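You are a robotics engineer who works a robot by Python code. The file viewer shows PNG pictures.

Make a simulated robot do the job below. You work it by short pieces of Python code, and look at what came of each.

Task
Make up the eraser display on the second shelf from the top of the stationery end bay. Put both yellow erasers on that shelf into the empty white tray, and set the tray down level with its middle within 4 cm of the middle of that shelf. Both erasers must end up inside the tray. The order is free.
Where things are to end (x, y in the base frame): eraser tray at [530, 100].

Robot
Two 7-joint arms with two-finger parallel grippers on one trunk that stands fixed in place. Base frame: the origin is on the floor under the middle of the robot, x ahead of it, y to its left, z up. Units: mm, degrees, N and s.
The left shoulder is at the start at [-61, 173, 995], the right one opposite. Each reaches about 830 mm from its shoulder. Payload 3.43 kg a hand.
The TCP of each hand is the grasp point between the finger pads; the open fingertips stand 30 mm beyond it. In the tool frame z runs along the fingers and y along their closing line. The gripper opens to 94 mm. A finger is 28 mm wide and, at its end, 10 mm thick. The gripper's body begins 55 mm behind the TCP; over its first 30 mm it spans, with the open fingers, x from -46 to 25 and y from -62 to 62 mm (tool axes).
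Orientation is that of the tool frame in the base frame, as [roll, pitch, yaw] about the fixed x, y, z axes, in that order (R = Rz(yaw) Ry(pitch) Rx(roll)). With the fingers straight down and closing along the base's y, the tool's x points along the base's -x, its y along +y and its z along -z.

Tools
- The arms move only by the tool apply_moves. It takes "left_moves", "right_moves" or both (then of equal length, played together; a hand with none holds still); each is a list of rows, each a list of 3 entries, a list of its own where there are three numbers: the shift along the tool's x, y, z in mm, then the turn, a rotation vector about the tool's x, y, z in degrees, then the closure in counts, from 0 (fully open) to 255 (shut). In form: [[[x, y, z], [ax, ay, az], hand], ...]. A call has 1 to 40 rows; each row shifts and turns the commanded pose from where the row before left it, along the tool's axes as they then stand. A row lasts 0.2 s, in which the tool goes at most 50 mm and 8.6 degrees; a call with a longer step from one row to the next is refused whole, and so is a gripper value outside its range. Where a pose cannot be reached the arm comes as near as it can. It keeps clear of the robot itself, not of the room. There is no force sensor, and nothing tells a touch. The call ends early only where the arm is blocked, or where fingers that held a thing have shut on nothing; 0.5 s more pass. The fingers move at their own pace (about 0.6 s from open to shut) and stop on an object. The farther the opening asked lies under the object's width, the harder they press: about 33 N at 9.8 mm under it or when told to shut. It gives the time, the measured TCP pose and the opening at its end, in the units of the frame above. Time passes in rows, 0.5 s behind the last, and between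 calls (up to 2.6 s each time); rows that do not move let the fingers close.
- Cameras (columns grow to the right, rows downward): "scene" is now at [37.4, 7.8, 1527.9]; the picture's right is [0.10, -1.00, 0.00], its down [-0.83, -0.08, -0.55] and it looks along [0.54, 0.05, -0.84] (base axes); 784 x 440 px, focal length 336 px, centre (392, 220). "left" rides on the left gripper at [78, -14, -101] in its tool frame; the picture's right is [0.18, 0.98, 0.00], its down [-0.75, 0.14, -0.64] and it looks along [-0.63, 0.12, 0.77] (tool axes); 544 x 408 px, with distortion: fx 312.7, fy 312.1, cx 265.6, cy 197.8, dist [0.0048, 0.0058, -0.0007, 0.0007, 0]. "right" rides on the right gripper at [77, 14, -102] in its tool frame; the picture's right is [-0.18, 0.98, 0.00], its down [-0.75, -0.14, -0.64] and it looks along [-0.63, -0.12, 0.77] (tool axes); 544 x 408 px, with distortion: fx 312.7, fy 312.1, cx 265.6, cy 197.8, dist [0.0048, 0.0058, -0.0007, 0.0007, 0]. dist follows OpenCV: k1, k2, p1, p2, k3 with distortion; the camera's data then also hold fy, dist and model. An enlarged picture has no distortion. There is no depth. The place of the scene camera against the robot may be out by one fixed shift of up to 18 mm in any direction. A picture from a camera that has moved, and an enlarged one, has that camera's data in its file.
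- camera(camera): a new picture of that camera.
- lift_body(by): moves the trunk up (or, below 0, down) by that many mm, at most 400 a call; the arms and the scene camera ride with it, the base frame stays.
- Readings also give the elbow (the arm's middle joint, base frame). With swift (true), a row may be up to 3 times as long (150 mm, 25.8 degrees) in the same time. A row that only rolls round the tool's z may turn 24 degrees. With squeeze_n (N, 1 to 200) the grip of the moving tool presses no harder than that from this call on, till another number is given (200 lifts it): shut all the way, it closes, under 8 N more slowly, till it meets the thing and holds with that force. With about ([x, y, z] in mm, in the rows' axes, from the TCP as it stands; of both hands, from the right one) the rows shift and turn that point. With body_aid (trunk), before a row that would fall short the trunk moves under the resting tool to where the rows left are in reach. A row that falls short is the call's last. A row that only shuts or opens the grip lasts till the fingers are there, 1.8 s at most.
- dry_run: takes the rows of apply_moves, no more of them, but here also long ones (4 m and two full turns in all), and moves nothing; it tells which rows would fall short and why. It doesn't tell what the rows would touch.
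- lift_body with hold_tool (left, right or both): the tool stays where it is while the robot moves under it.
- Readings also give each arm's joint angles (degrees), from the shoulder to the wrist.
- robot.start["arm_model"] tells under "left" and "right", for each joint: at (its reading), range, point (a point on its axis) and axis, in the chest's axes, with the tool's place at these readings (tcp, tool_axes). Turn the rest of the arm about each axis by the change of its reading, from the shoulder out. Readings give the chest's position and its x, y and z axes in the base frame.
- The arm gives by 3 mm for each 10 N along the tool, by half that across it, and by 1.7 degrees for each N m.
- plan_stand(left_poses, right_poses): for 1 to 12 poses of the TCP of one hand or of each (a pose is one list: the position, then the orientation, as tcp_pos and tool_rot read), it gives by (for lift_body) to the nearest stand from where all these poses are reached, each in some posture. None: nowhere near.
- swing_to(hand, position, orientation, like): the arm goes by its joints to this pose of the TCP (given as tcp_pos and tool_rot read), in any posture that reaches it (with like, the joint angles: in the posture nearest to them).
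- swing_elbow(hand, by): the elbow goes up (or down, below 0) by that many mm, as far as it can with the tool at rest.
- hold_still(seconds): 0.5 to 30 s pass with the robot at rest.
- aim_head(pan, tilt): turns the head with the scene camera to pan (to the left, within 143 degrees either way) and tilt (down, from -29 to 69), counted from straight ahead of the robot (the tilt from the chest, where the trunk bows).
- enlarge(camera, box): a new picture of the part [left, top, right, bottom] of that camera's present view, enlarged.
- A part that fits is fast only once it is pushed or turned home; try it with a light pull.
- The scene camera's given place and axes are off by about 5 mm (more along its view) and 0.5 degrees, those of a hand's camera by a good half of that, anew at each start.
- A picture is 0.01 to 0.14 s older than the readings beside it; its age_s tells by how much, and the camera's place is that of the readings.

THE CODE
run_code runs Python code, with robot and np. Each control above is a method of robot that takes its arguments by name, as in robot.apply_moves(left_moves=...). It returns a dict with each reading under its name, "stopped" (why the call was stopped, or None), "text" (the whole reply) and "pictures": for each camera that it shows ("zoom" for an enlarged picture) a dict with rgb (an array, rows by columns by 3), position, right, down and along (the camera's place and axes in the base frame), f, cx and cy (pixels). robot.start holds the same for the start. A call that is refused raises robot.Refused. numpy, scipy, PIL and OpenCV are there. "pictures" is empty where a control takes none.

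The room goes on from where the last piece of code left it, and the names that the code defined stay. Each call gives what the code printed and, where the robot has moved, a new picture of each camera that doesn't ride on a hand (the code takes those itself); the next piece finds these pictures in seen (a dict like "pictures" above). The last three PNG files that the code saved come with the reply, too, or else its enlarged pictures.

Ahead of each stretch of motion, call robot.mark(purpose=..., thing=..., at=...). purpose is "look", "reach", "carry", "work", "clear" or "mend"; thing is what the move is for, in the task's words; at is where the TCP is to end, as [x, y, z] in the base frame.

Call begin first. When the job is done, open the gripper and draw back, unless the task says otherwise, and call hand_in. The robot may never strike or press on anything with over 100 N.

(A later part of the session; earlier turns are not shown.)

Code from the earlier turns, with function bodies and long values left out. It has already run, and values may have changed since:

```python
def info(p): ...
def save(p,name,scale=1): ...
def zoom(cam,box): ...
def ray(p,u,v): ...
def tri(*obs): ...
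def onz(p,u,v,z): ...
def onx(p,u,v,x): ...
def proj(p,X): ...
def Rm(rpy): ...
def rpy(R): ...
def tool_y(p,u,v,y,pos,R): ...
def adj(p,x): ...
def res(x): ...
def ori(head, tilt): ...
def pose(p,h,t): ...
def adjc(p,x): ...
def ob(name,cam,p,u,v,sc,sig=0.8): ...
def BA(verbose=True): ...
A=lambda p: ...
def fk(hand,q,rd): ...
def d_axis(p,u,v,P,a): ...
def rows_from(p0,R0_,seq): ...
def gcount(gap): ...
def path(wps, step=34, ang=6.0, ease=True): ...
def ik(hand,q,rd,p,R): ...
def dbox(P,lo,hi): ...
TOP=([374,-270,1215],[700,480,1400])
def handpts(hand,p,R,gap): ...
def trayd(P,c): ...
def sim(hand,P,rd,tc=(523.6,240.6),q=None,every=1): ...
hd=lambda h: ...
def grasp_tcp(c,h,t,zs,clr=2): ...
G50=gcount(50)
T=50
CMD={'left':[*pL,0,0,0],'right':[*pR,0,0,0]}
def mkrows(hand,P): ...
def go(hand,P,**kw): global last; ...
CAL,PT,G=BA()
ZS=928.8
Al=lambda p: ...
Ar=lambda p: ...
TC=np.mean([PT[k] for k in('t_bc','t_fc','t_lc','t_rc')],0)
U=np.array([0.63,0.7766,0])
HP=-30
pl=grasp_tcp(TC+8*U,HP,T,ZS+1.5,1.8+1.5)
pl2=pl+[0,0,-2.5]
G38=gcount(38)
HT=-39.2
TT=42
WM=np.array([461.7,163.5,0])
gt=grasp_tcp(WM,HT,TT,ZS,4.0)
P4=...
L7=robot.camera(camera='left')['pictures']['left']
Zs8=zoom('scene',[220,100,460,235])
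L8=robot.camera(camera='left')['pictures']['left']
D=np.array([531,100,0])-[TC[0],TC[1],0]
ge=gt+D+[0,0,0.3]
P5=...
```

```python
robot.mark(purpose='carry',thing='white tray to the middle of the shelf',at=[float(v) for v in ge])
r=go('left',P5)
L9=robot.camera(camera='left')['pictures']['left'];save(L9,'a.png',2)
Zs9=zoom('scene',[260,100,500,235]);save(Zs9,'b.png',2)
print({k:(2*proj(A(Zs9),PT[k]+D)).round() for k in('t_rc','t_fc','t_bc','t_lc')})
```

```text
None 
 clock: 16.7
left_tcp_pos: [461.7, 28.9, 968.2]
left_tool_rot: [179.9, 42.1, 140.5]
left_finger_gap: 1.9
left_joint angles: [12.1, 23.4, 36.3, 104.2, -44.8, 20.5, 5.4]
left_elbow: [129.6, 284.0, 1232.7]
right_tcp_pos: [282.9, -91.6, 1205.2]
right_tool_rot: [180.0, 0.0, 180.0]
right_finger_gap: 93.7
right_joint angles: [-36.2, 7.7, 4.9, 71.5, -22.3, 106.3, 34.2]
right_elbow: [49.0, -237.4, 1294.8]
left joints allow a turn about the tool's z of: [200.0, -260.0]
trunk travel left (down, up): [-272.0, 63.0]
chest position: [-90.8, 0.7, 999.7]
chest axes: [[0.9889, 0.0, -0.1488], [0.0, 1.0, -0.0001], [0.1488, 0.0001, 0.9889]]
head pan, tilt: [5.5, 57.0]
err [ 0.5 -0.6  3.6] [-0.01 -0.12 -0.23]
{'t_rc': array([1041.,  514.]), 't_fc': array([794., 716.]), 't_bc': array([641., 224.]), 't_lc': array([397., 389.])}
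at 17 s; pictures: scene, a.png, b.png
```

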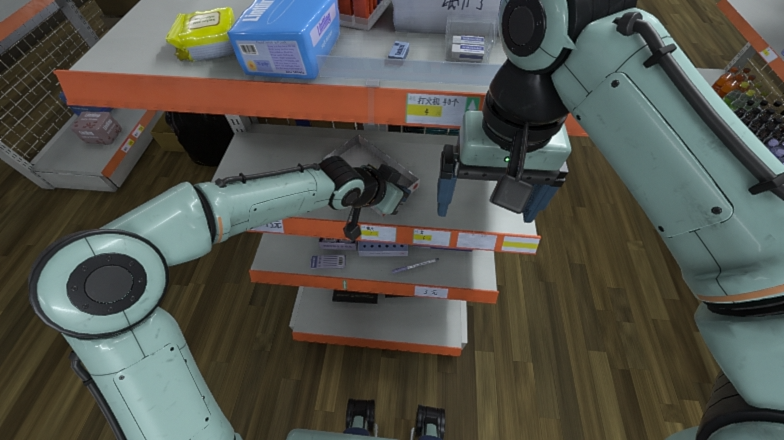

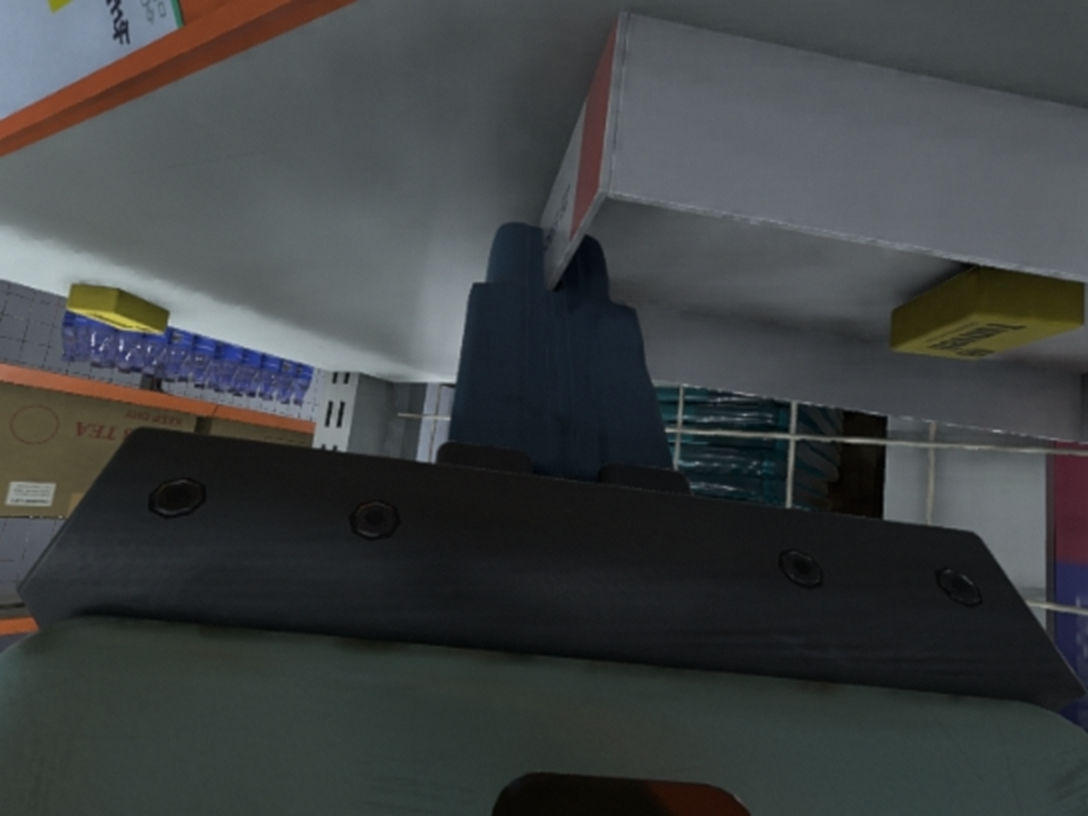

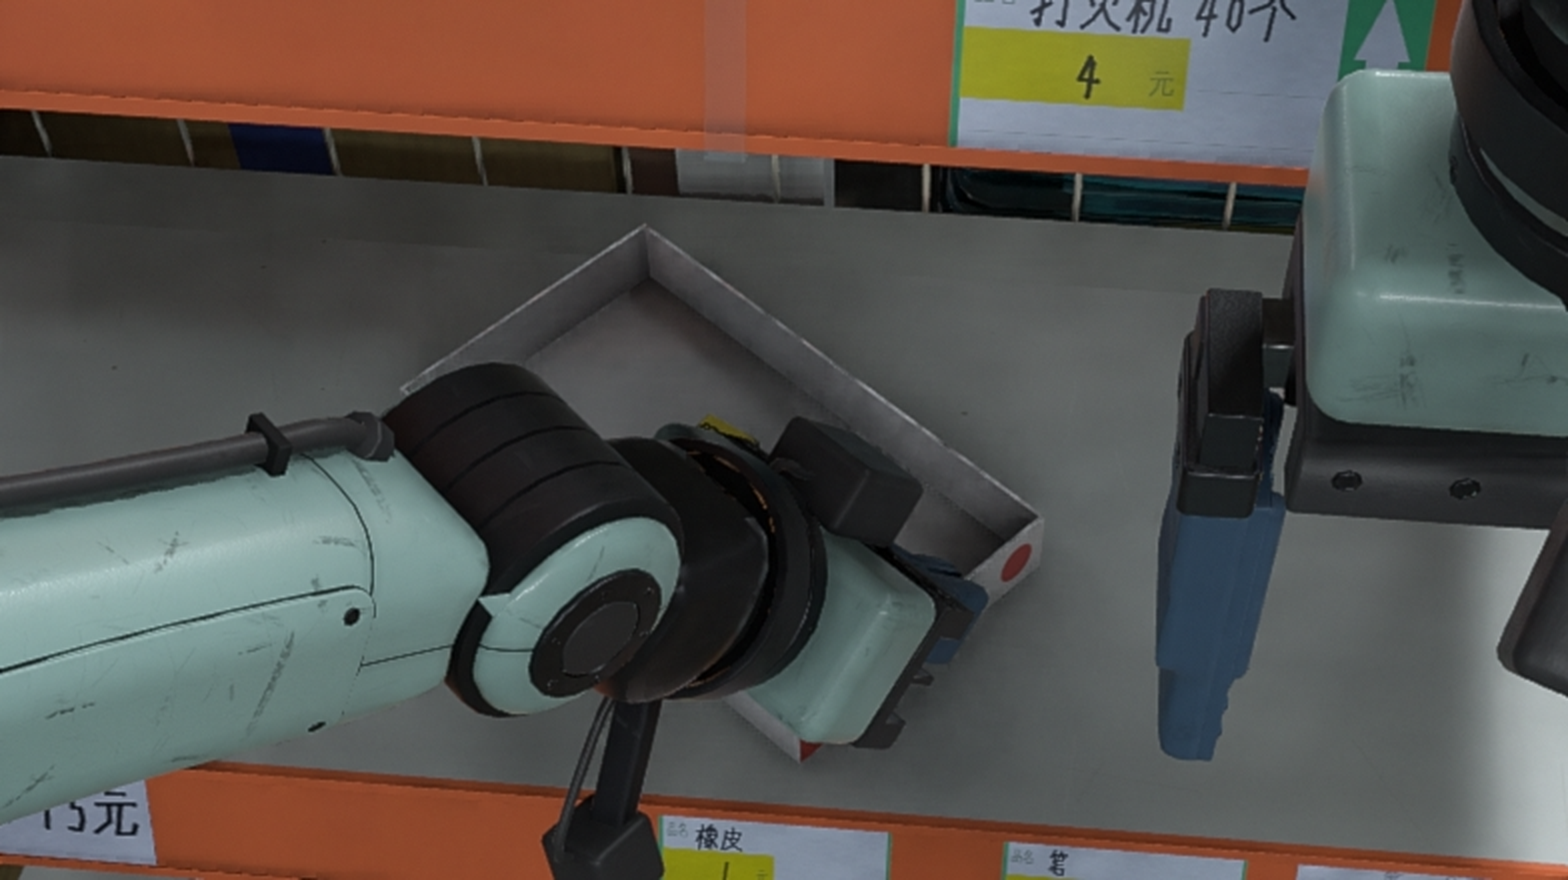

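```python
G34=gcount(34)
park=np.array([310,290,1070.])
P6=path([[*ge,HT,TT,G34],[*(ge-14*hd(HT)+[0,0,32]),HT,TT,G34],[385,120,1030,-32,37,70],[*park,-15,20,0]],step=36)
P6=np.vstack([[*ge,HT,TT,G34],P6])
TC2=np.array([531,99,0.])
q=sim('left',P6,last,tc=TC2)
print(robot.dry_run(left_moves=mkrows('left',P6))['text'])
E1=np.mean([PT['e_1'+k] for k in'abcd'],0);d=PT['e_1c']+PT['e_1d']-PT['e_1a']-PT['e_1b'];H1=np.degrees(np.arctan2(d[1],d[0]));print(E1,H1,2*proj(Al(L9),E1))
T1=42
g1=grasp_tcp(E1,H1,T1,ZS,2.0);pre1=g1-35*hd(H1)+[0,0,32]
Q1=path([CMD['right'],[345,-142,1075,-13,22,55],[*pre1,H1,T1,G50]])
q=sim('right',Q1,last,tc=TC2)
Q2=path([Q1[-1],[*g1,H1,T1,G50]],step=22);q=sim('right',Q2,last,tc=TC2,q=q)
p1=grasp_tcp(TC2-48*U,-30,T1,ZS,3.5)
Q3=path([[*g1,H1,T1,200],[*(g1+[-2,14,20]),H1,T1,200],[485,-70,1000,-29,T1,200],[*(p1+[-2,-14,30]),-30,T1,200],[*p1,-30,T1,200]]);q=sim('right',Q3,last,tc=TC2,q=q)
print(robot.dry_run(right_moves=mkrows('right',np.vstack([Q1,Q2,Q3])))['text'])
```

```text
0 [461  30 965 -39  42 163] q [ 12  24  36 104 -45  20   6] elb [ 133  282 1232] top: arm 49 wr 61 body 137 | shelf f 4 cam 41 | tray f -10 cam 71
1 [458  32 977 -39  42 163] q [ 13  22  38 104 -43  22   4] elb [ 127  284 1236] top: arm 42 wr 50 body 125 | shelf f 16 cam 52 | tray f -9 cam 79
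2 [449  40 998 -39  42 163] q [ 17  19  42 105 -39  24   1] elb [ 110  290 1245] top: arm 29 wr 33 body 104 | shelf f 37 cam 75 | tray f 11 cam 101
3 [ 429   61 1012  -38   41  140] q [ 23  14  46 108 -32  25  -4] elb [  81  294 1261] top: arm 28 wr 32 body 89 | shelf f 41 cam 101 | tray f 25 cam 133
4 [ 409   86 1020  -35   39  107] q [ 30   7  50 112 -24  26  -9] elb [  51  291 1276] top: arm 37 wr 41 body 80 | shelf f 46 cam 124 | tray f 39 cam 164
5 [ 390  111 1027  -33   38   77] q [ 37   1  51 114 -12  27 -18] elb [  21  278 1291] top: arm 50 wr 50 body 72 | shelf f 54 cam 146 | tray f 63 cam 194
6 [ 374  139 1036  -30   36   58] q [ 39  -6  48 115  -1  31 -28] elb [  -4  261 1303] top: arm 61 wr 56 body 63 | shelf f 61 cam 168 | tray f 84 cam 224
7 [ 359  166 1044  -28   33   41] q [ 39 -10  43 116   4  35 -32] elb [ -24  248 1309] top: arm 72 wr 61 body 54 | shelf f 68 cam 188 | tray f 107 cam 253
8 [ 345  195 1051  -25   30   27] q [ 40 -14  39 115   6  40 -35] elb [ -37  238 1312] top: arm 81 wr 64 body 49 | shelf f 78 cam 208 | tray f 132 cam 281
9 [ 332  224 1058  -22   27   14] q [ 41 -16  36 113   6  45 -35] elb [ -44  232 1314] top: arm 87 wr 68 body 47 | shelf f 90 cam 226 | tray f 157 cam 308
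10 [ 321  254 1064  -19   24    5] q [ 43 -17  34 111   5  50 -35] elb [ -46  228 1315] top: arm 90 wr 70 body 48 | shelf f 102 cam 242 | tray f 182 cam 333
11 [ 313  278 1068  -16   21    1] q [ 45 -17  32 108   4  54 -35] elb [ -44  229 1315] top: arm 90 wr 70 body 49 | shelf f 109 cam 252 | tray f 200 cam 351
12 [ 310  290 1070  -15   20    0] q [ 46 -16  32 107   3  56 -34] elb [ -42  230 1314] top: arm 89 wr 70 body 49 | shelf f 112 cam 257 | tray f 209 cam 360
every row is in reach
[ 491.34998866 -220.50467611  940.38124226] -27.172381600501513 [120.31806299 319.08092265]
0 [ 286  -95 1194   -1    2    4] q [-35   6   4  76 -23 102  35] elb [  39 -242 1296] top: arm 51 wr 53 body 42 | shelf f 238 cam 382 | tray f 259 cam 410
1 [ 293 -102 1171   -3    5   12] q [-34   3   3  83 -25  95  36] elb [  28 -252 1297] top: arm 57 wr 52 body 36 | shelf f 214 cam 356 | tray f 241 cam 388
2 [ 305 -112 1142   -5   10   22] q [-33   1   2  91 -27  85  39] elb [  17 -262 1297] top: arm 61 wr 50 body 29 | shelf f 183 cam 323 | tray f 220 cam 360
3 [ 318 -123 1115   -8   14   34] q [-32  -1   1  98 -31  76  43] elb [  10 -268 1297] top: arm 63 wr 45 body 24 | shelf f 153 cam 289 | tray f 202 cam 333
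4 [ 334 -135 1089  -11   19   47] q [-30  -1  -1 103 -36  68  47] elb [   9 -270 1296] top: arm 63 wr 40 body 21 | shelf f 124 cam 254 | tray f 187 cam 305
5 [ 352 -147 1066  -14   24   60] q [-29  -1  -2 108 -42  60  53] elb [  12 -270 1296] top: arm 60 wr 40 body 30 | shelf f 94 cam 219 | tray f 174 cam 279
6 [ 373 -160 1045  -17   29   74] q [-27   1  -3 110 -49  53  61] elb [  22 -267 1294] top: arm 52 wr 41 body 51 | shelf f 69 cam 183 | tray f 164 cam 254
7 [ 396 -172 1026  -20   33   88] q [-26   4  -5 111 -58  48  69] elb [  37 -261 1291] top: arm 41 wr 41 body 71 | shelf f 51 cam 147 | tray f 158 cam 230
8 [ 421 -185 1010  -24   37  103] q [-25   8  -7 111 -66  45  78] elb [  56 -253 1287] top: arm 36 wr 40 body 89 | shelf f 37 cam 111 | tray f 155 cam 209
9 [ 441 -195  999  -26   40  114] q [-25  11  -9 109 -72  43  85] elb [  73 -246 1281] top: arm 37 wr 41 body 102 | shelf f 38 cam 84 | tray f 153 cam 193
10 [ 451 -200  994  -27   42  119] q [-24  13 -10 108 -75  42  88] elb [  81 -242 1278] top: arm 39 wr 43 body 108 | shelf f 33 cam 70 | tray f 147 cam 185
0 [ 457 -203  989  -27   42  119] q [-24  14 -10 108 -76  41  88] elb [  86 -240 1276] top: arm 41 wr 45 body 113 | shelf f 28 cam 63 | tray f 144 cam 182
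1 [ 467 -208  978  -27   42  119] q [-23  16 -11 106 -76  40  89] elb [  97 -238 1271] top: arm 43 wr 51 body 124 | shelf f 17 cam 49 | tray f 139 cam 177
2 [ 477 -213  968  -27   42  119] q [-21  18 -11 105 -77  38  89] elb [ 107 -235 1265] top: arm 44 wr 58 body 134 | shelf f 7 cam 34 | tray f 135 cam 173
3 [ 483 -216  962  -27   42  119] q [-21  19 -11 104 -77  37  89] elb [ 112 -234 1262] top: arm 45 wr 63 body 140 | shelf f 1 cam 27 | tray f 134 cam 171
0 [ 481 -210  974  -27   42  200] q [-21  18 -11 103 -75  39  87] elb [ 108 -233 1265] top: arm 38 wr 52 body 128 | shelf f 13 cam 39 | tray f 132 cam 169
1 [ 481 -188  987  -27   42  200] q [-24  18  -9 102 -74  42  87] elb [ 107 -228 1267] top: arm 29 wr 39 body 115 | shelf f 26 cam 51 | tray f 120 cam 157
2 [ 482 -155  994  -28   42  200] q [-27  21  -8 100 -72  47  88] elb [ 114 -214 1265] top: arm 23 wr 32 body 108 | shelf f 33 cam 57 | tray f 100 cam 134
3 [ 483 -122  998  -28   42  200] q [-30  23  -6  97 -71  51  90] elb [ 122 -198 1262] top: arm 19 wr 27 body 104 | shelf f 37 cam 61 | tray f 84 cam 110
4 [ 484  -88 1000  -29   42  200] q [-32  27  -5  93 -70  54  92] elb [ 131 -179 1256] top: arm 17 wr 25 body 102 | shelf f 39 cam 62 | tray f 60 cam 88
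5 [ 486  -54 1000  -29   42  200] q [-35  31  -4  89 -69  58  93] elb [ 140 -159 1249] top: arm 16 wr 25 body 102 | shelf f 39 cam 62 | tray f 29 cam 69
6 [487 -20 999 -29  42 200] q [-37  35  -3  85 -68  61  94] elb [ 148 -137 1240] top: arm 16 wr 25 body 103 | shelf f 38 cam 61 | tray f 12 cam 61
7 [488  14 998 -30  42 200] q [-39  39  -2  79 -67  64  94] elb [ 156 -113 1229] top: arm 17 wr 26 body 104 | shelf f 37 cam 60 | tray f 11 cam 66
8 [490  48 995 -30  42 200] q [-41  44  -2  73 -66  67  94] elb [ 163  -89 1214] top: arm 19 wr 29 body 107 | shelf f 34 cam 56 | tray f 8 cam 77
9 [492  63 976 -30  42 200] q [-42  48  -2  71 -66  67  96] elb [ 168  -75 1202] top: arm 33 wr 48 body 126 | shelf f 15 cam 38 | tray f -10 cam 73
10 [492  67 964 -30  42 200] q [-42  49  -2  71 -67  66  97] elb [ 171  -71 1197] top: arm 43 wr 60 body 138 | shelf f 3 cam 25 | tray f -10 cam 70
right hand would fall short: row 22, 23, 24, 25, 26 (row 22: the arm would meet the other arm; short by 7.0 mm and 0.0 degrees; the last pose is in reach with the trunk moved by -150.0 mm; with body_aid the robot looks for a place from which the rows are in reach)
at 17 s; pictures: scene
```

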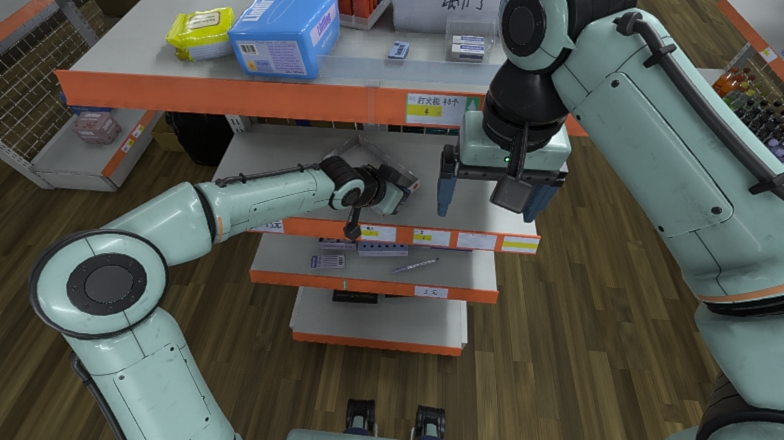

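```python
robot.mark(purpose='clear',thing='white tray',at=[float(v) for v in park])
r=go('left',P6)
assert r['stopped'] is None
T1=45
g1=grasp_tcp(E1,H1,T1,ZS,2.0);pre1=g1-32*hd(H1)+[0,0,28]
Q1=path([CMD['right'],[341,-141,1075,-13,23,55],[*pre1,H1,T1,G50]])
q=sim('right',Q1,last,tc=TC2,every=2)
dr=robot.dry_run(right_moves=mkrows('right',Q1))['text'];print(dr);assert 'every row' in dr
robot.mark(purpose='reach',thing='yellow eraser (right one)',at=[float(v) for v in g1])
r=go('right',Q1)
R1=robot.camera(camera='right')['pictures']['right']
uv=proj(Ar(R1),E1-[0,0,6]);print(uv)
Zr3=zoom('right',[int(uv[0]-80),max(0,int(uv[1]-60)),int(uv[0]+80),max(0,int(uv[1]-60))+120]);save(Zr3,'a.png',2)
print({k:(2*proj(Ar(Zr3),PT[k])).round() for k in('e_1a','e_1b','e_1c','e_1d')})
Zs10=zoom('scene',[280,110,520,245]);save(Zs10,'b.png',2)
```

```text
None 
 clock: 20.2
left_tcp_pos: [309.7, 290.8, 1071.8]
left_tool_rot: [-179.9, 20.1, 165.0]
left_finger_gap: 92.3
left_joint angles: [46.3, -16.5, 31.5, 106.7, 3.2, 56.8, -34.9]
left_elbow: [-40.2, 229.2, 1316.0]
right_tcp_pos: [283.2, -91.7, 1205.1]
right_tool_rot: [180.0, 0.0, 180.0]
right_finger_gap: 93.7
right_joint angles: [-36.2, 7.8, 4.9, 71.4, -22.3, 106.4, 34.2]
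right_elbow: [45.4, -233.0, 1293.2]
left joints allow a turn about the tool's z of: [150.0, -260.0]
trunk travel left (down, up): [-272.0, 63.0]
chest position: [-90.7, 0.6, 999.3]
chest axes: [[0.9888, 0.0, -0.1494], [0.0, 1.0, 0.0], [0.1494, 0.0, 0.9888]]
head pan, tilt: [5.5, 57.0]
err [-0.3  0.8  1.8] [-0.12 -0.07 -0.03]
0 [ 286  -95 1193   -1    2    4] q [-36   6   4  76 -23 102  35] elb [  39 -242 1295] top: arm 52 wr 53 body 42 | shelf f 238 cam 381 | tray f 259 cam 409
2 [ 304 -113 1140   -6   11   24] q [-33   0   2  92 -28  84  40] elb [  14 -264 1297] top: arm 65 wr 52 body 31 | shelf f 181 cam 321 | tray f 219 cam 359
4 [ 333 -135 1086  -12   21   49] q [-31  -2   0 105 -38  66  49] elb [   5 -273 1296] top: arm 69 wr 45 body 26 | shelf f 121 cam 251 | tray f 186 cam 303
6 [ 372 -160 1042  -18   31   76] q [-27   0  -3 113 -53  52  64] elb [  19 -269 1294] top: arm 59 wr 49 body 55 | shelf f 66 cam 179 | tray f 165 cam 251
8 [ 421 -186 1006  -24   40  103] q [-25   8  -7 113 -72  44  84] elb [  56 -254 1286] top: arm 47 wr 51 body 95 | shelf f 33 cam 104 | tray f 155 cam 205
10 [ 453 -201  990  -27   45  119] q [-24  13  -9 111 -83  42  95] elb [  83 -242 1277] top: arm 52 wr 56 body 114 | shelf f 29 cam 61 | tray f 144 cam 182
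every row is in reach
None 
 clock: 22.9
left_tcp_pos: [309.7, 290.9, 1071.7]
left_tool_rot: [180.0, 20.1, 165.0]
left_finger_gap: 92.3
left_joint angles: [46.4, -16.5, 31.5, 106.7, 3.1, 56.8, -34.9]
left_elbow: [-40.2, 229.2, 1316.0]
right_tcp_pos: [453.8, -201.4, 989.5]
right_tool_rot: [-179.9, 45.1, 153.0]
right_finger_gap: 51.6
right_joint angles: [-23.3, 13.1, -8.2, 110.7, -83.0, 42.5, 95.6]
right_elbow: [85.0, -243.6, 1273.0]
right joints allow a turn about the tool's z of: [70.0, -260.0]
trunk travel left (down, up): [-272.0, 63.0]
chest position: [-90.7, 0.6, 999.3]
chest axes: [[0.9888, 0.0, -0.1493], [0.0, 1.0, 0.0], [0.1493, 0.0, 0.9888]]
head pan, tilt: [5.5, 57.0]
err [ 1.1 -0.7 -0.3] [-0.11 -0.06  0.1 ]
[267.66757234  97.24184461]
{'e_1a': array([679., 367.]), 'e_1b': array([385., 425.]), 'e_1c': array([457., 569.]), 'e_1d': array([706., 527.])}
at 23 s; pictures: scene, a.png, b.png
```

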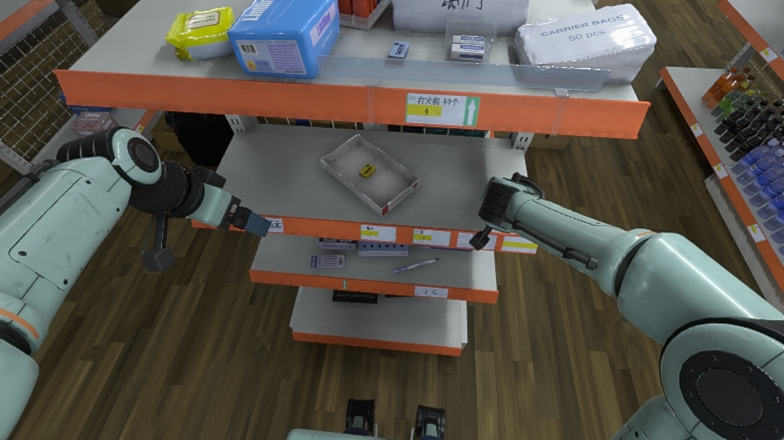

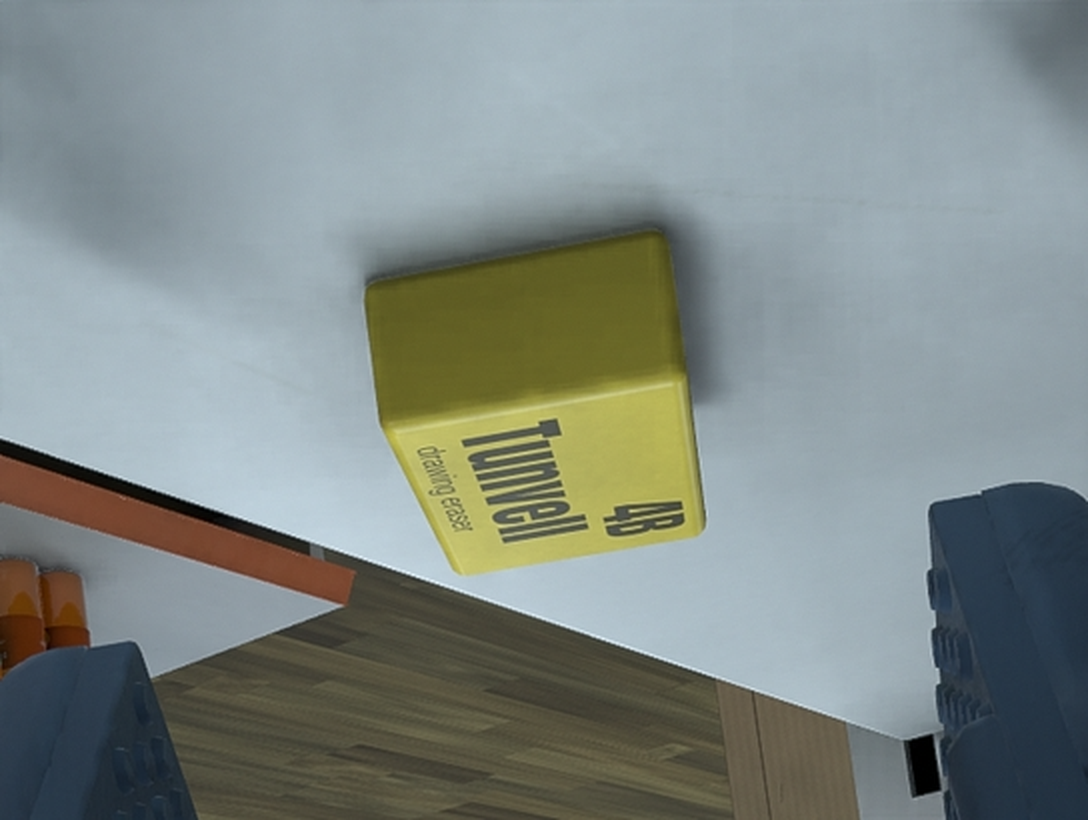

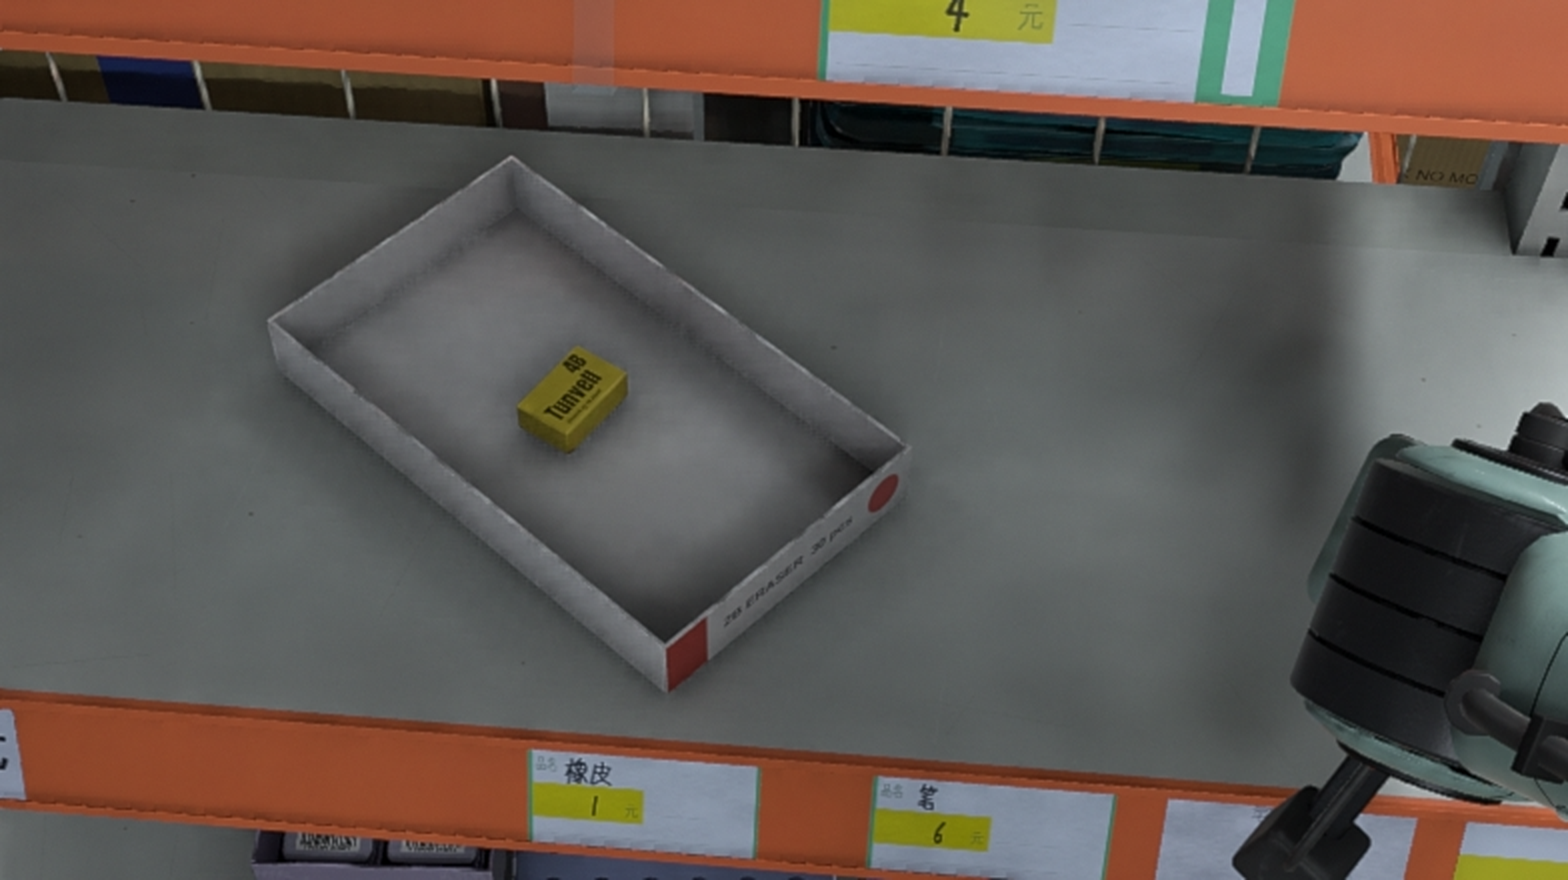

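```python
cs=[onz(A(Zs10),u/2,v/2,953.5) for u,v in[(512,156),(910,446),(665,648),(268,320)]];TC2=np.mean(cs,0);print(cs,TC2)
print('E2 now',np.mean([onz(A(Zs10),u/2,v/2,942) for u,v in[(578,346),(628,371),(566,430),(517,403)]],0))
g1=grasp_tcp(E1,H1,T1,ZS,2.2)
Q2=np.vstack([path([CMD['right'],[*g1,H1,T1,gcount(40)]],step=22),[*g1,H1,T1,gcount(40)],[*g1,H1,T1,255]])
robot.mark(purpose='reach',thing='yellow eraser (right one)',at=[float(v) for v in g1])
r=go('right',Q2,squeeze_n=20)
Zr4=zoom('right',[170,50,370,200]);save(Zr4,'a.png',2)
p1=grasp_tcp(TC2-46*U,-30,T1,ZS,3.7)
Q3=path([[*g1,H1,T1,255],[*(g1+[-2,14,18]),H1,T1,255],[484,-70,999,-29,T1,255],[*(p1+[-2,-14,30]),-30,T1,255],[*p1,-30,T1,255]],step=30);q=sim('right',Q3,last,tc=TC2)
print(robot.dry_run(right_moves=mkrows('right',Q3))['text'])
```

```text
[array([639.6, 140.2, 953.5]), array([514. , -13.8, 953.5]), array([424.2,  59.2, 953.5]), array([550.3, 213.3, 953.5])] [532.025  99.725 953.5  ]
E2 now [539.4   104.875 942.   ]
None 
 clock: 25.5
left_tcp_pos: [309.7, 290.9, 1071.7]
left_tool_rot: [180.0, 20.1, 165.0]
left_finger_gap: 92.3
left_joint angles: [46.4, -16.5, 31.5, 106.7, 3.1, 56.8, -34.9]
left_elbow: [-40.2, 229.2, 1316.0]
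right_tcp_pos: [482.0, -214.5, 961.7]
right_tool_rot: [-179.9, 45.2, 152.8]
right_finger_gap: 21.8
right_joint angles: [-20.1, 18.8, -10.0, 106.4, -85.8, 37.8, 97.2]
right_elbow: [109.9, -232.8, 1261.6]
right joints allow a turn about the tool's z of: [70.0, -270.0]
trunk travel left (down, up): [-272.0, 63.0]
chest position: [-90.7, 0.6, 999.3]
chest axes: [[0.9888, 0.0, -0.1494], [0.0, 1.0, 0.0], [0.1494, 0.0, 0.9888]]
head pan, tilt: [5.5, 57.0]
err [ 0.8  0.8 -0.3] [-0.15 -0.15 -0.1 ]
0 [ 480 -210  971  -27   45  255] q [-21  18  -9 106 -84  39  95] elb [ 107 -235 1265] top: arm 49 wr 63 body 133 | shelf f 11 cam 31 | tray f 132 cam 169
1 [ 479 -193  983  -27   45  255] q [-22  18  -8 105 -81  42  94] elb [ 106 -231 1267] top: arm 41 wr 52 body 121 | shelf f 23 cam 42 | tray f 122 cam 159
2 [ 480 -166  990  -28   45  255] q [-25  19  -7 103 -80  46  94] elb [ 111 -221 1266] top: arm 36 wr 45 body 114 | shelf f 30 cam 48 | tray f 105 cam 140
3 [ 481 -138  995  -28   45  255] q [-27  22  -5 101 -78  49  95] elb [ 117 -208 1263] top: arm 32 wr 40 body 110 | shelf f 34 cam 52 | tray f 90 cam 120
4 [ 482 -110  997  -28   45  255] q [-30  24  -4  98 -77  53  96] elb [ 125 -194 1260] top: arm 29 wr 37 body 107 | shelf f 37 cam 54 | tray f 77 cam 100
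5 [483 -82 999 -29  45 255] q [-32  27  -3  95 -76  56  97] elb [ 133 -178 1255] top: arm 26 wr 35 body 105 | shelf f 38 cam 55 | tray f 66 cam 81
6 [485 -54 999 -29  45 255] q [-34  30  -2  92 -75  59  98] elb [ 140 -161 1249] top: arm 25 wr 34 body 105 | shelf f 39 cam 55 | tray f 40 cam 65
7 [486 -26 999 -29  45 255] q [-36  34  -1  88 -74  61  98] elb [ 148 -143 1241] top: arm 25 wr 34 body 106 | shelf f 38 cam 54 | tray f 18 cam 56
8 [487   2 998 -30  45 255] q [-38  38  -1  83 -73  64  98] elb [ 154 -124 1232] top: arm 25 wr 35 body 106 | shelf f 37 cam 53 | tray f 11 cam 57
9 [489  30 996 -30  45 255] q [-40  42   0  78 -72  66  98] elb [ 160 -104 1221] top: arm 26 wr 36 body 108 | shelf f 36 cam 51 | tray f 10 cam 67
10 [491  57 993 -30  45 255] q [-41  46   1  72 -71  69  97] elb [ 166  -82 1208] top: arm 29 wr 39 body 111 | shelf f 32 cam 48 | tray f 6 cam 77
11 [493  67 974 -30  45 255] q [-41  48   0  72 -71  68  99] elb [ 171  -73 1198] top: arm 43 wr 58 body 130 | shelf f 13 cam 29 | tray f -12 cam 72
12 [493  70 963 -30  45 255] q [-41  50   0  72 -72  67 100] elb [ 173  -69 1194] top: arm 50 wr 68 body 141 | shelf f 3 cam 18 | tray f -11 cam 70
every row is in reach
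at 26 s; pictures: scene, a.png
```

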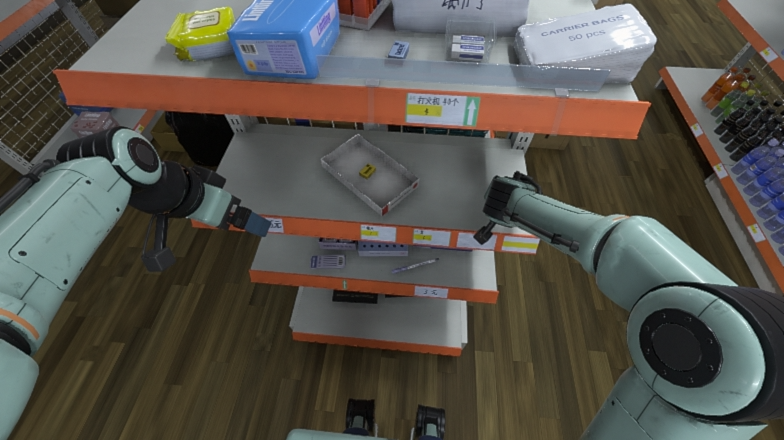

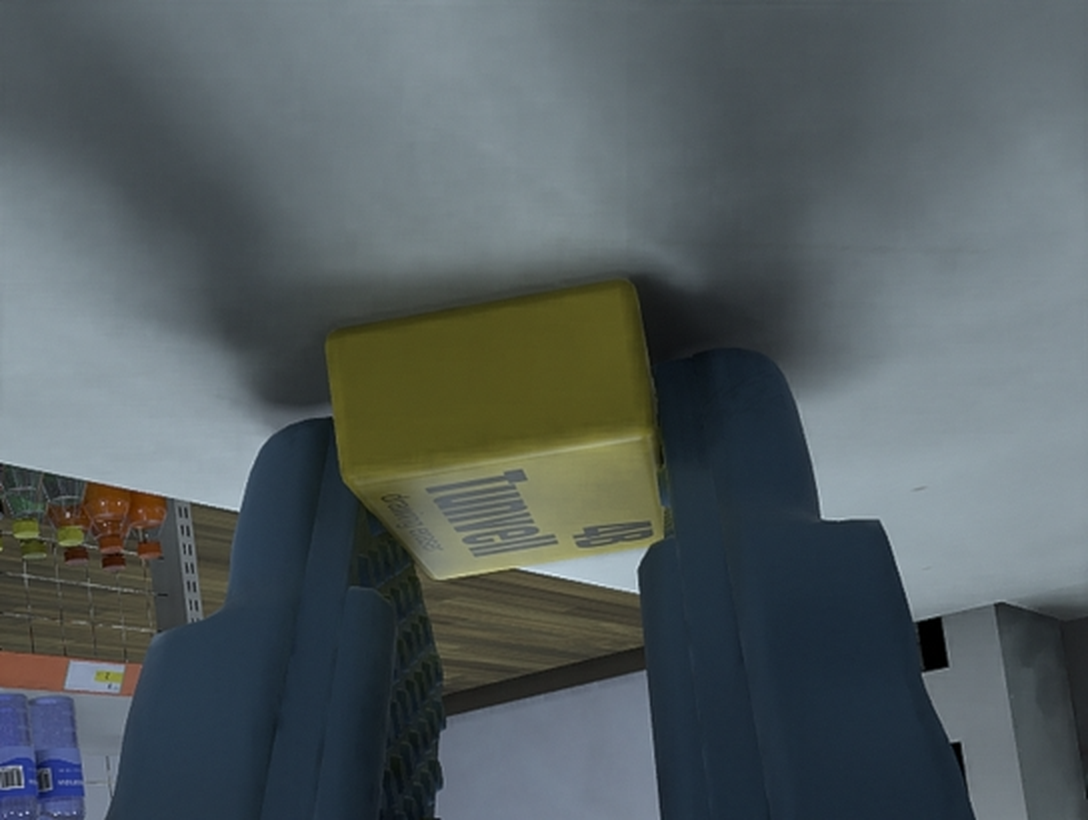

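```python
robot.mark(purpose='carry',thing='yellow eraser (right one) into the white tray',at=[float(v) for v in p1])
r=go('right',Q3)
R2=robot.camera(camera='right')['pictures']['right'];save(R2,'a.png',2)
L10=robot.camera(camera='left')['pictures']['left'];save(L10,'c.png',2)
Zs11=zoom('scene',[280,110,520,245]);save(Zs11,'b.png',2)
```

```text
None 
 clock: 28.6
left_tcp_pos: [309.3, 290.8, 1071.9]
left_tool_rot: [180.0, 20.1, 165.0]
left_finger_gap: 92.3
left_joint angles: [46.4, -16.5, 31.5, 106.7, 3.1, 56.8, -34.9]
left_elbow: [-40.2, 229.2, 1316.0]
right_tcp_pos: [493.6, 68.3, 965.0]
right_tool_rot: [-180.0, 45.2, 150.3]
right_finger_gap: 21.8
right_joint angles: [-41.9, 49.4, -1.0, 71.9, -71.2, 66.8, 99.9]
right_elbow: [173.2, -68.7, 1193.0]
right joints allow a turn about the tool's z of: [70.0, -270.0]
trunk travel left (down, up): [-272.0, 63.0]
chest position: [-91.1, 0.4, 999.3]
chest axes: [[0.9889, 0.0, -0.1489], [0.0, 1.0, 0.0002], [0.1489, -0.0002, 0.9889]]
head pan, tilt: [5.5, 57.0]
err [ 0.5 -1.4  1.5] [-0.1  -0.17  0.3 ]
at 29 s; pictures: scene, a.png, c.png, b.png
```

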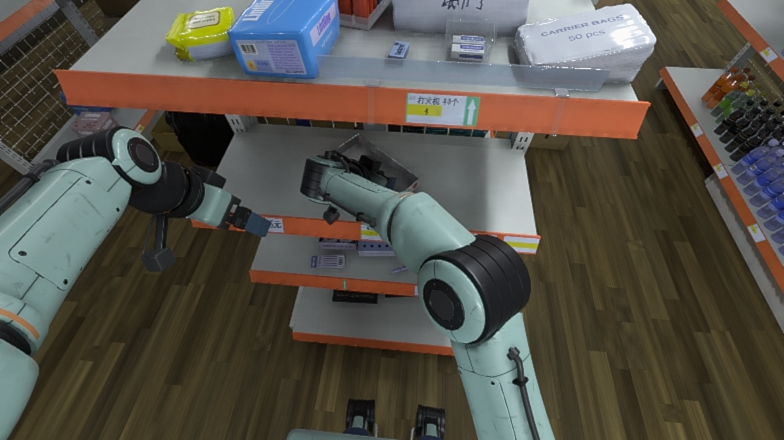

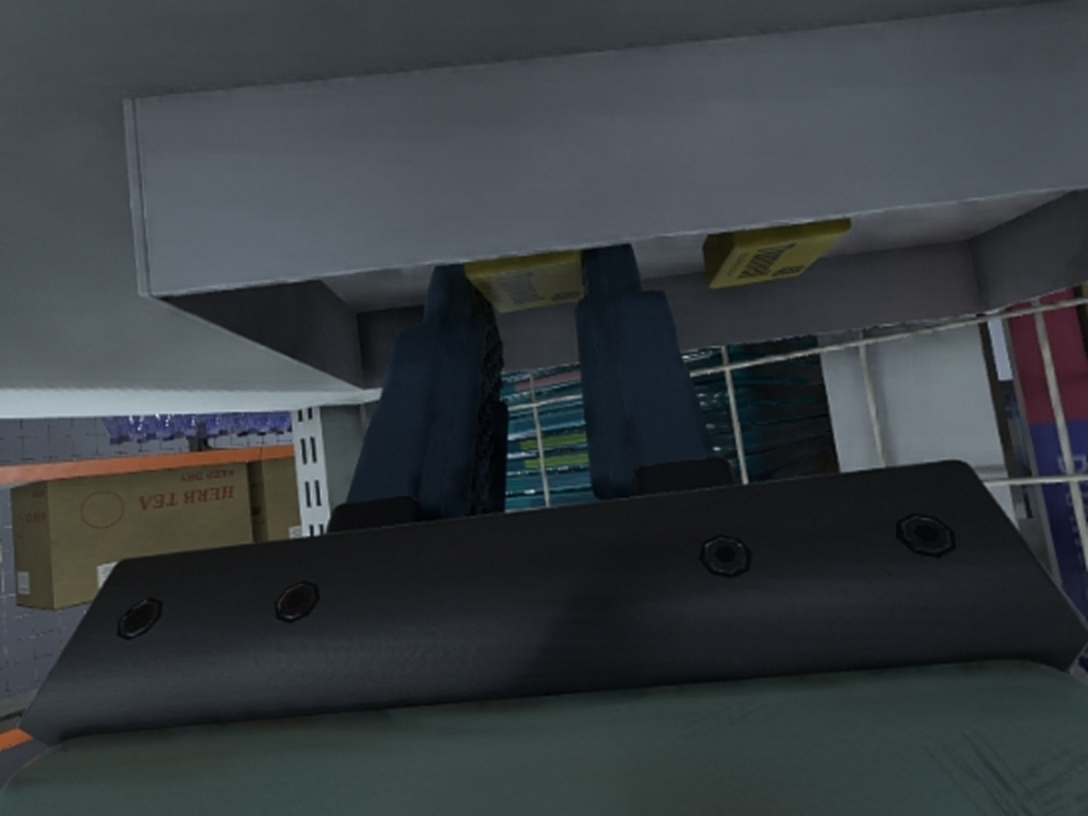

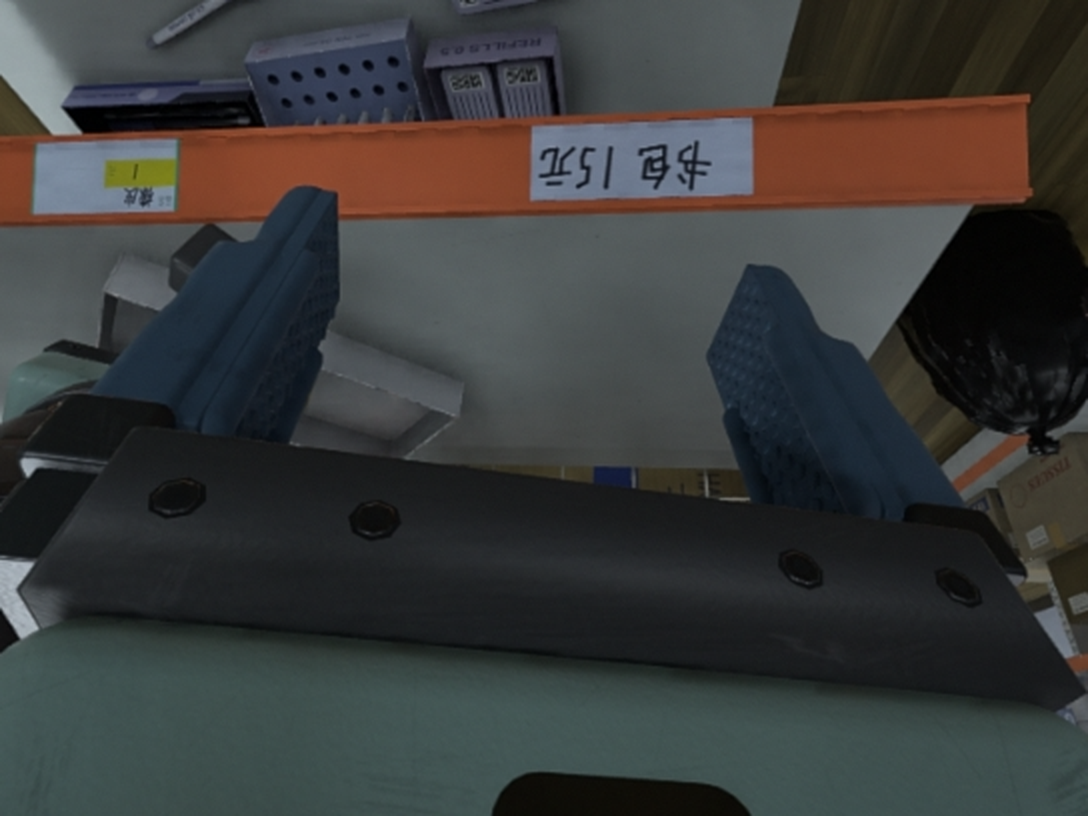

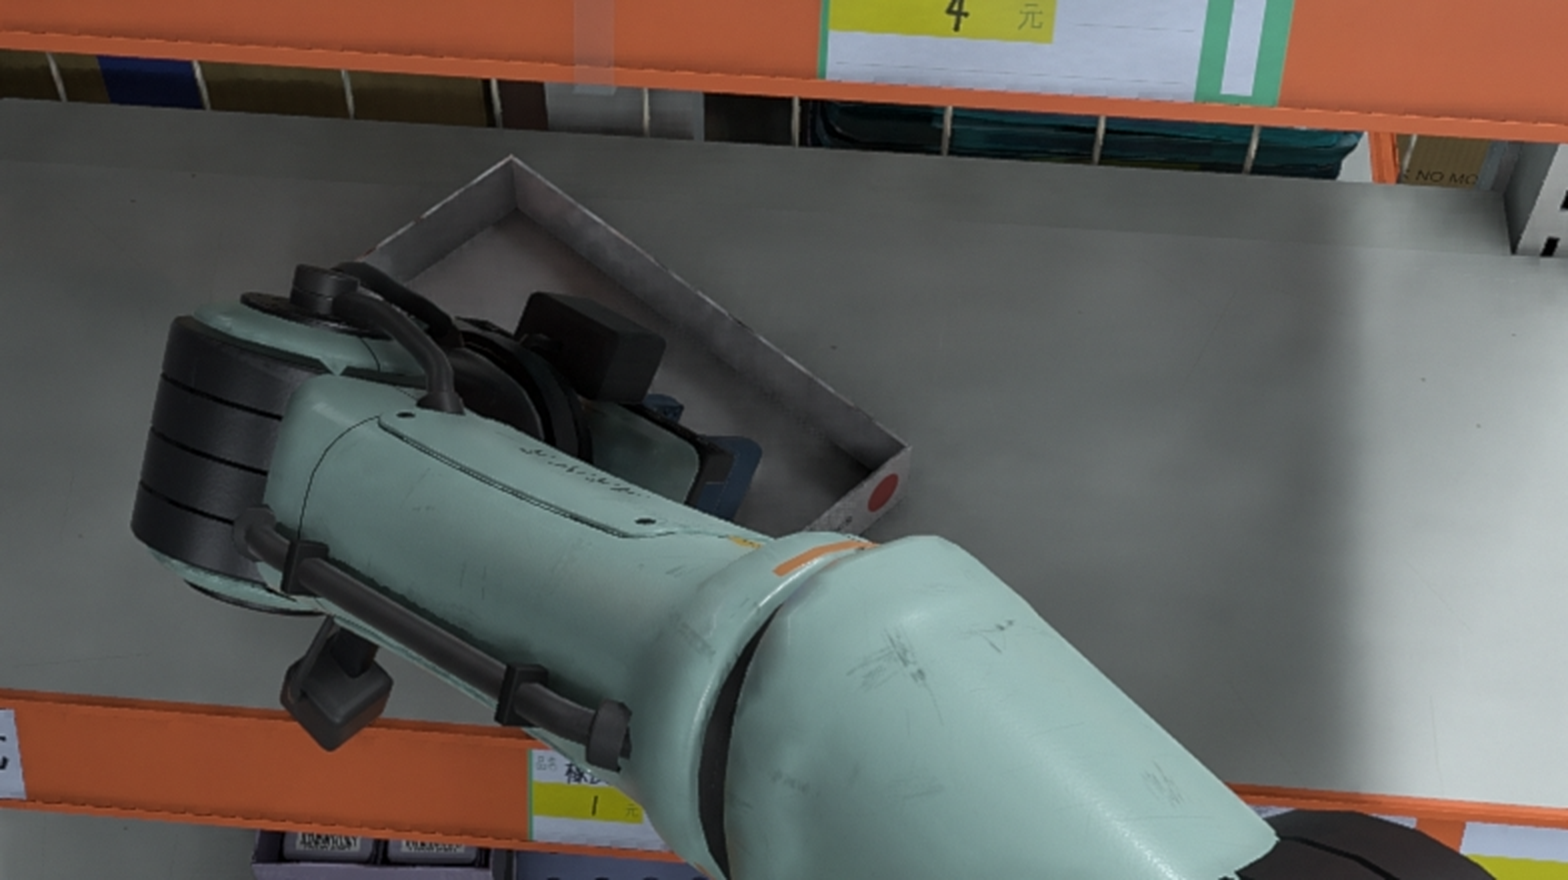

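```python
parkR=np.array([310,-130,1070.])
Q4=np.vstack([[*p1,-30,T1,G38],path([[*p1,-30,T1,G38],[*(p1-12*hd(-30)+[0,0,33]),-30,T1,G38],[405,10,1022,-20,38,85],[*parkR,0,20,0]],step=36)])
q=sim('right',Q4,last,tc=TC2)
dr=robot.dry_run(right_moves=mkrows('right',Q4))['text'];print(dr);assert 'every row' in dr
qq=last['right_joint angles'];mc=1e9
for w in Q4:
    R=ori(w[3],w[4]);qq=ik('right',qq,last,w[:3],R);pts,_,tp,_=fk('right',qq,last)
    fa=np.array([pts[5]+(pts[4]-pts[5])*t for t in np.linspace(0,1.4,15)]);fi,bo,ca=handpts('right',w[:3],R,94)
    mc=min(mc,dbox(fa,*TOP).min()-42,dbox(bo,*TOP).min())
assert mc>18,mc
robot.mark(purpose='clear',thing='yellow eraser (right one)',at=[float(v) for v in parkR])
r=go('right',Q4)
Zs12=zoom('scene',[280,110,520,245]);save(Zs12,'b.png',2)
```

```text
0 [493  70 963 -30  45 152] q [-42  50  -1  72 -71  67 100] elb [ 172  -68 1194] top: arm 50 wr 68 body 141 | shelf f 3 cam 18 | tray f -11 cam 70
1 [491  73 976 -30  45 152] q [-42  49  -1  71 -70  68  99] elb [ 169  -68 1198] top: arm 43 wr 56 body 128 | shelf f 16 cam 31 | tray f -10 cam 78
2 [480  75 999 -30  45 151] q [-44  47   0  71 -69  71  97] elb [ 160  -72 1209] top: arm 29 wr 35 body 105 | shelf f 39 cam 56 | tray f 13 cam 97
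3 [ 453   57 1010  -27   43  132] q [-44  39   1  82 -69  68  98] elb [ 143 -102 1236] top: arm 29 wr 33 body 93 | shelf f 49 cam 81 | tray f 23 cam 113
4 [ 428   34 1016  -24   41  107] q [-42  31   2  91 -68  65  97] elb [ 125 -135 1257] top: arm 39 wr 43 body 86 | shelf f 45 cam 106 | tray f 28 cam 126
5 [ 405   10 1022  -20   38   85] q [-40  24   3  99 -66  62  93] elb [ 105 -168 1273] top: arm 51 wr 51 body 78 | shelf f 47 cam 132 | tray f 35 cam 149
6 [ 383  -15 1031  -16   35   66] q [-38  17   5 105 -62  59  86] elb [  82 -199 1284] top: arm 62 wr 57 body 67 | shelf f 56 cam 159 | tray f 57 cam 178
7 [ 363  -41 1040  -13   32   48] q [-35  10   5 109 -57  57  77] elb [  58 -227 1292] top: arm 74 wr 62 body 59 | shelf f 66 cam 186 | tray f 87 cam 211
8 [ 344  -68 1050   -9   28   31] q [-33   4   5 112 -50  57  66] elb [  32 -250 1296] top: arm 84 wr 66 body 56 | shelf f 82 cam 211 | tray f 117 cam 245
9 [ 327  -96 1059   -5   25   16] q [-30  -1   4 113 -43  57  53] elb [   7 -269 1297] top: arm 89 wr 69 body 58 | shelf f 101 cam 234 | tray f 146 cam 281
10 [ 315 -119 1066   -2   22    5] q [-29  -5   2 113 -37  60  43] elb [  -9 -279 1297] top: arm 91 wr 71 body 62 | shelf f 112 cam 250 | tray f 170 cam 308
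11 [ 310 -130 1070    0   20    0] q [-29  -6   1 112 -35  61  38] elb [ -15 -283 1296] top: arm 92 wr 71 body 63 | shelf f 118 cam 257 | tray f 182 cam 321
every row is in reach
None 
 clock: 31.9
left_tcp_pos: [309.7, 290.9, 1071.7]
left_tool_rot: [180.0, 20.1, 165.0]
left_finger_gap: 92.3
left_joint angles: [46.3, -16.5, 31.5, 106.7, 3.1, 56.8, -34.9]
left_elbow: [-40.2, 229.2, 1316.0]
right_tcp_pos: [308.7, -130.2, 1068.5]
right_tool_rot: [179.7, 20.1, 180.0]
right_finger_gap: 91.8
right_joint angles: [-29.1, -6.4, 0.5, 112.6, -34.5, 60.6, 38.2]
right_elbow: [-18.9, -286.7, 1296.5]
right joints allow a turn about the tool's z of: [130.0, -210.0]
trunk travel left (down, up): [-272.0, 63.0]
chest position: [-90.7, 0.6, 999.3]
chest axes: [[0.9888, 0.0, -0.1494], [0.0, 1.0, 0.0], [0.1494, 0.0, 0.9888]]
head pan, tilt: [5.5, 57.0]
err [-1.3 -0.2 -1.5] [ 0.28 -0.1   0.1 ]
at 32 s; pictures: scene, b.png
```

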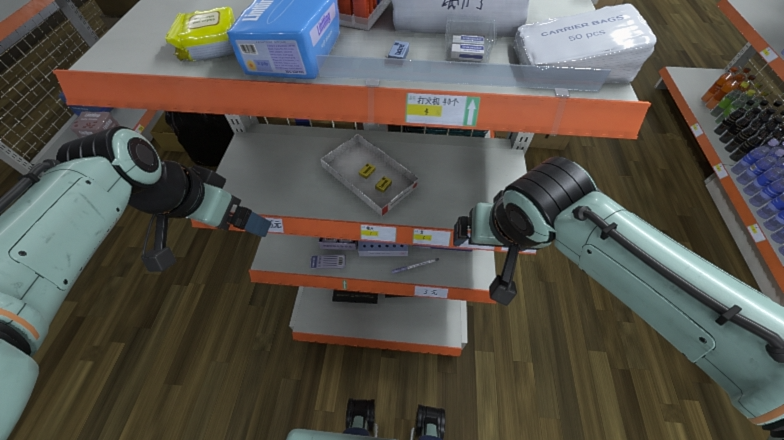

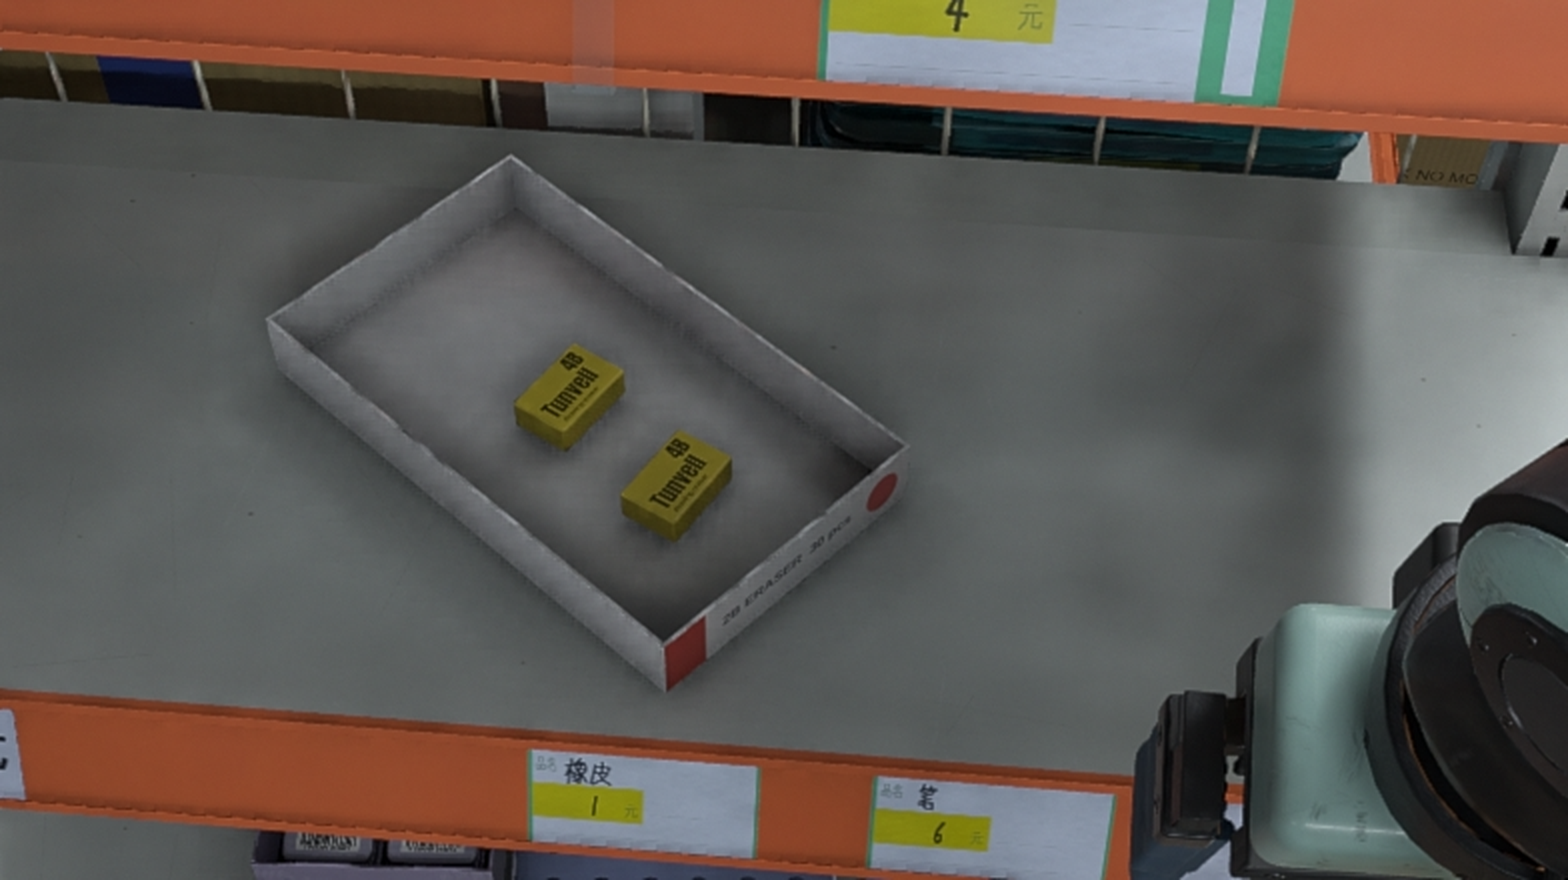

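Request:
hand_in()

```text
Handed in.
```

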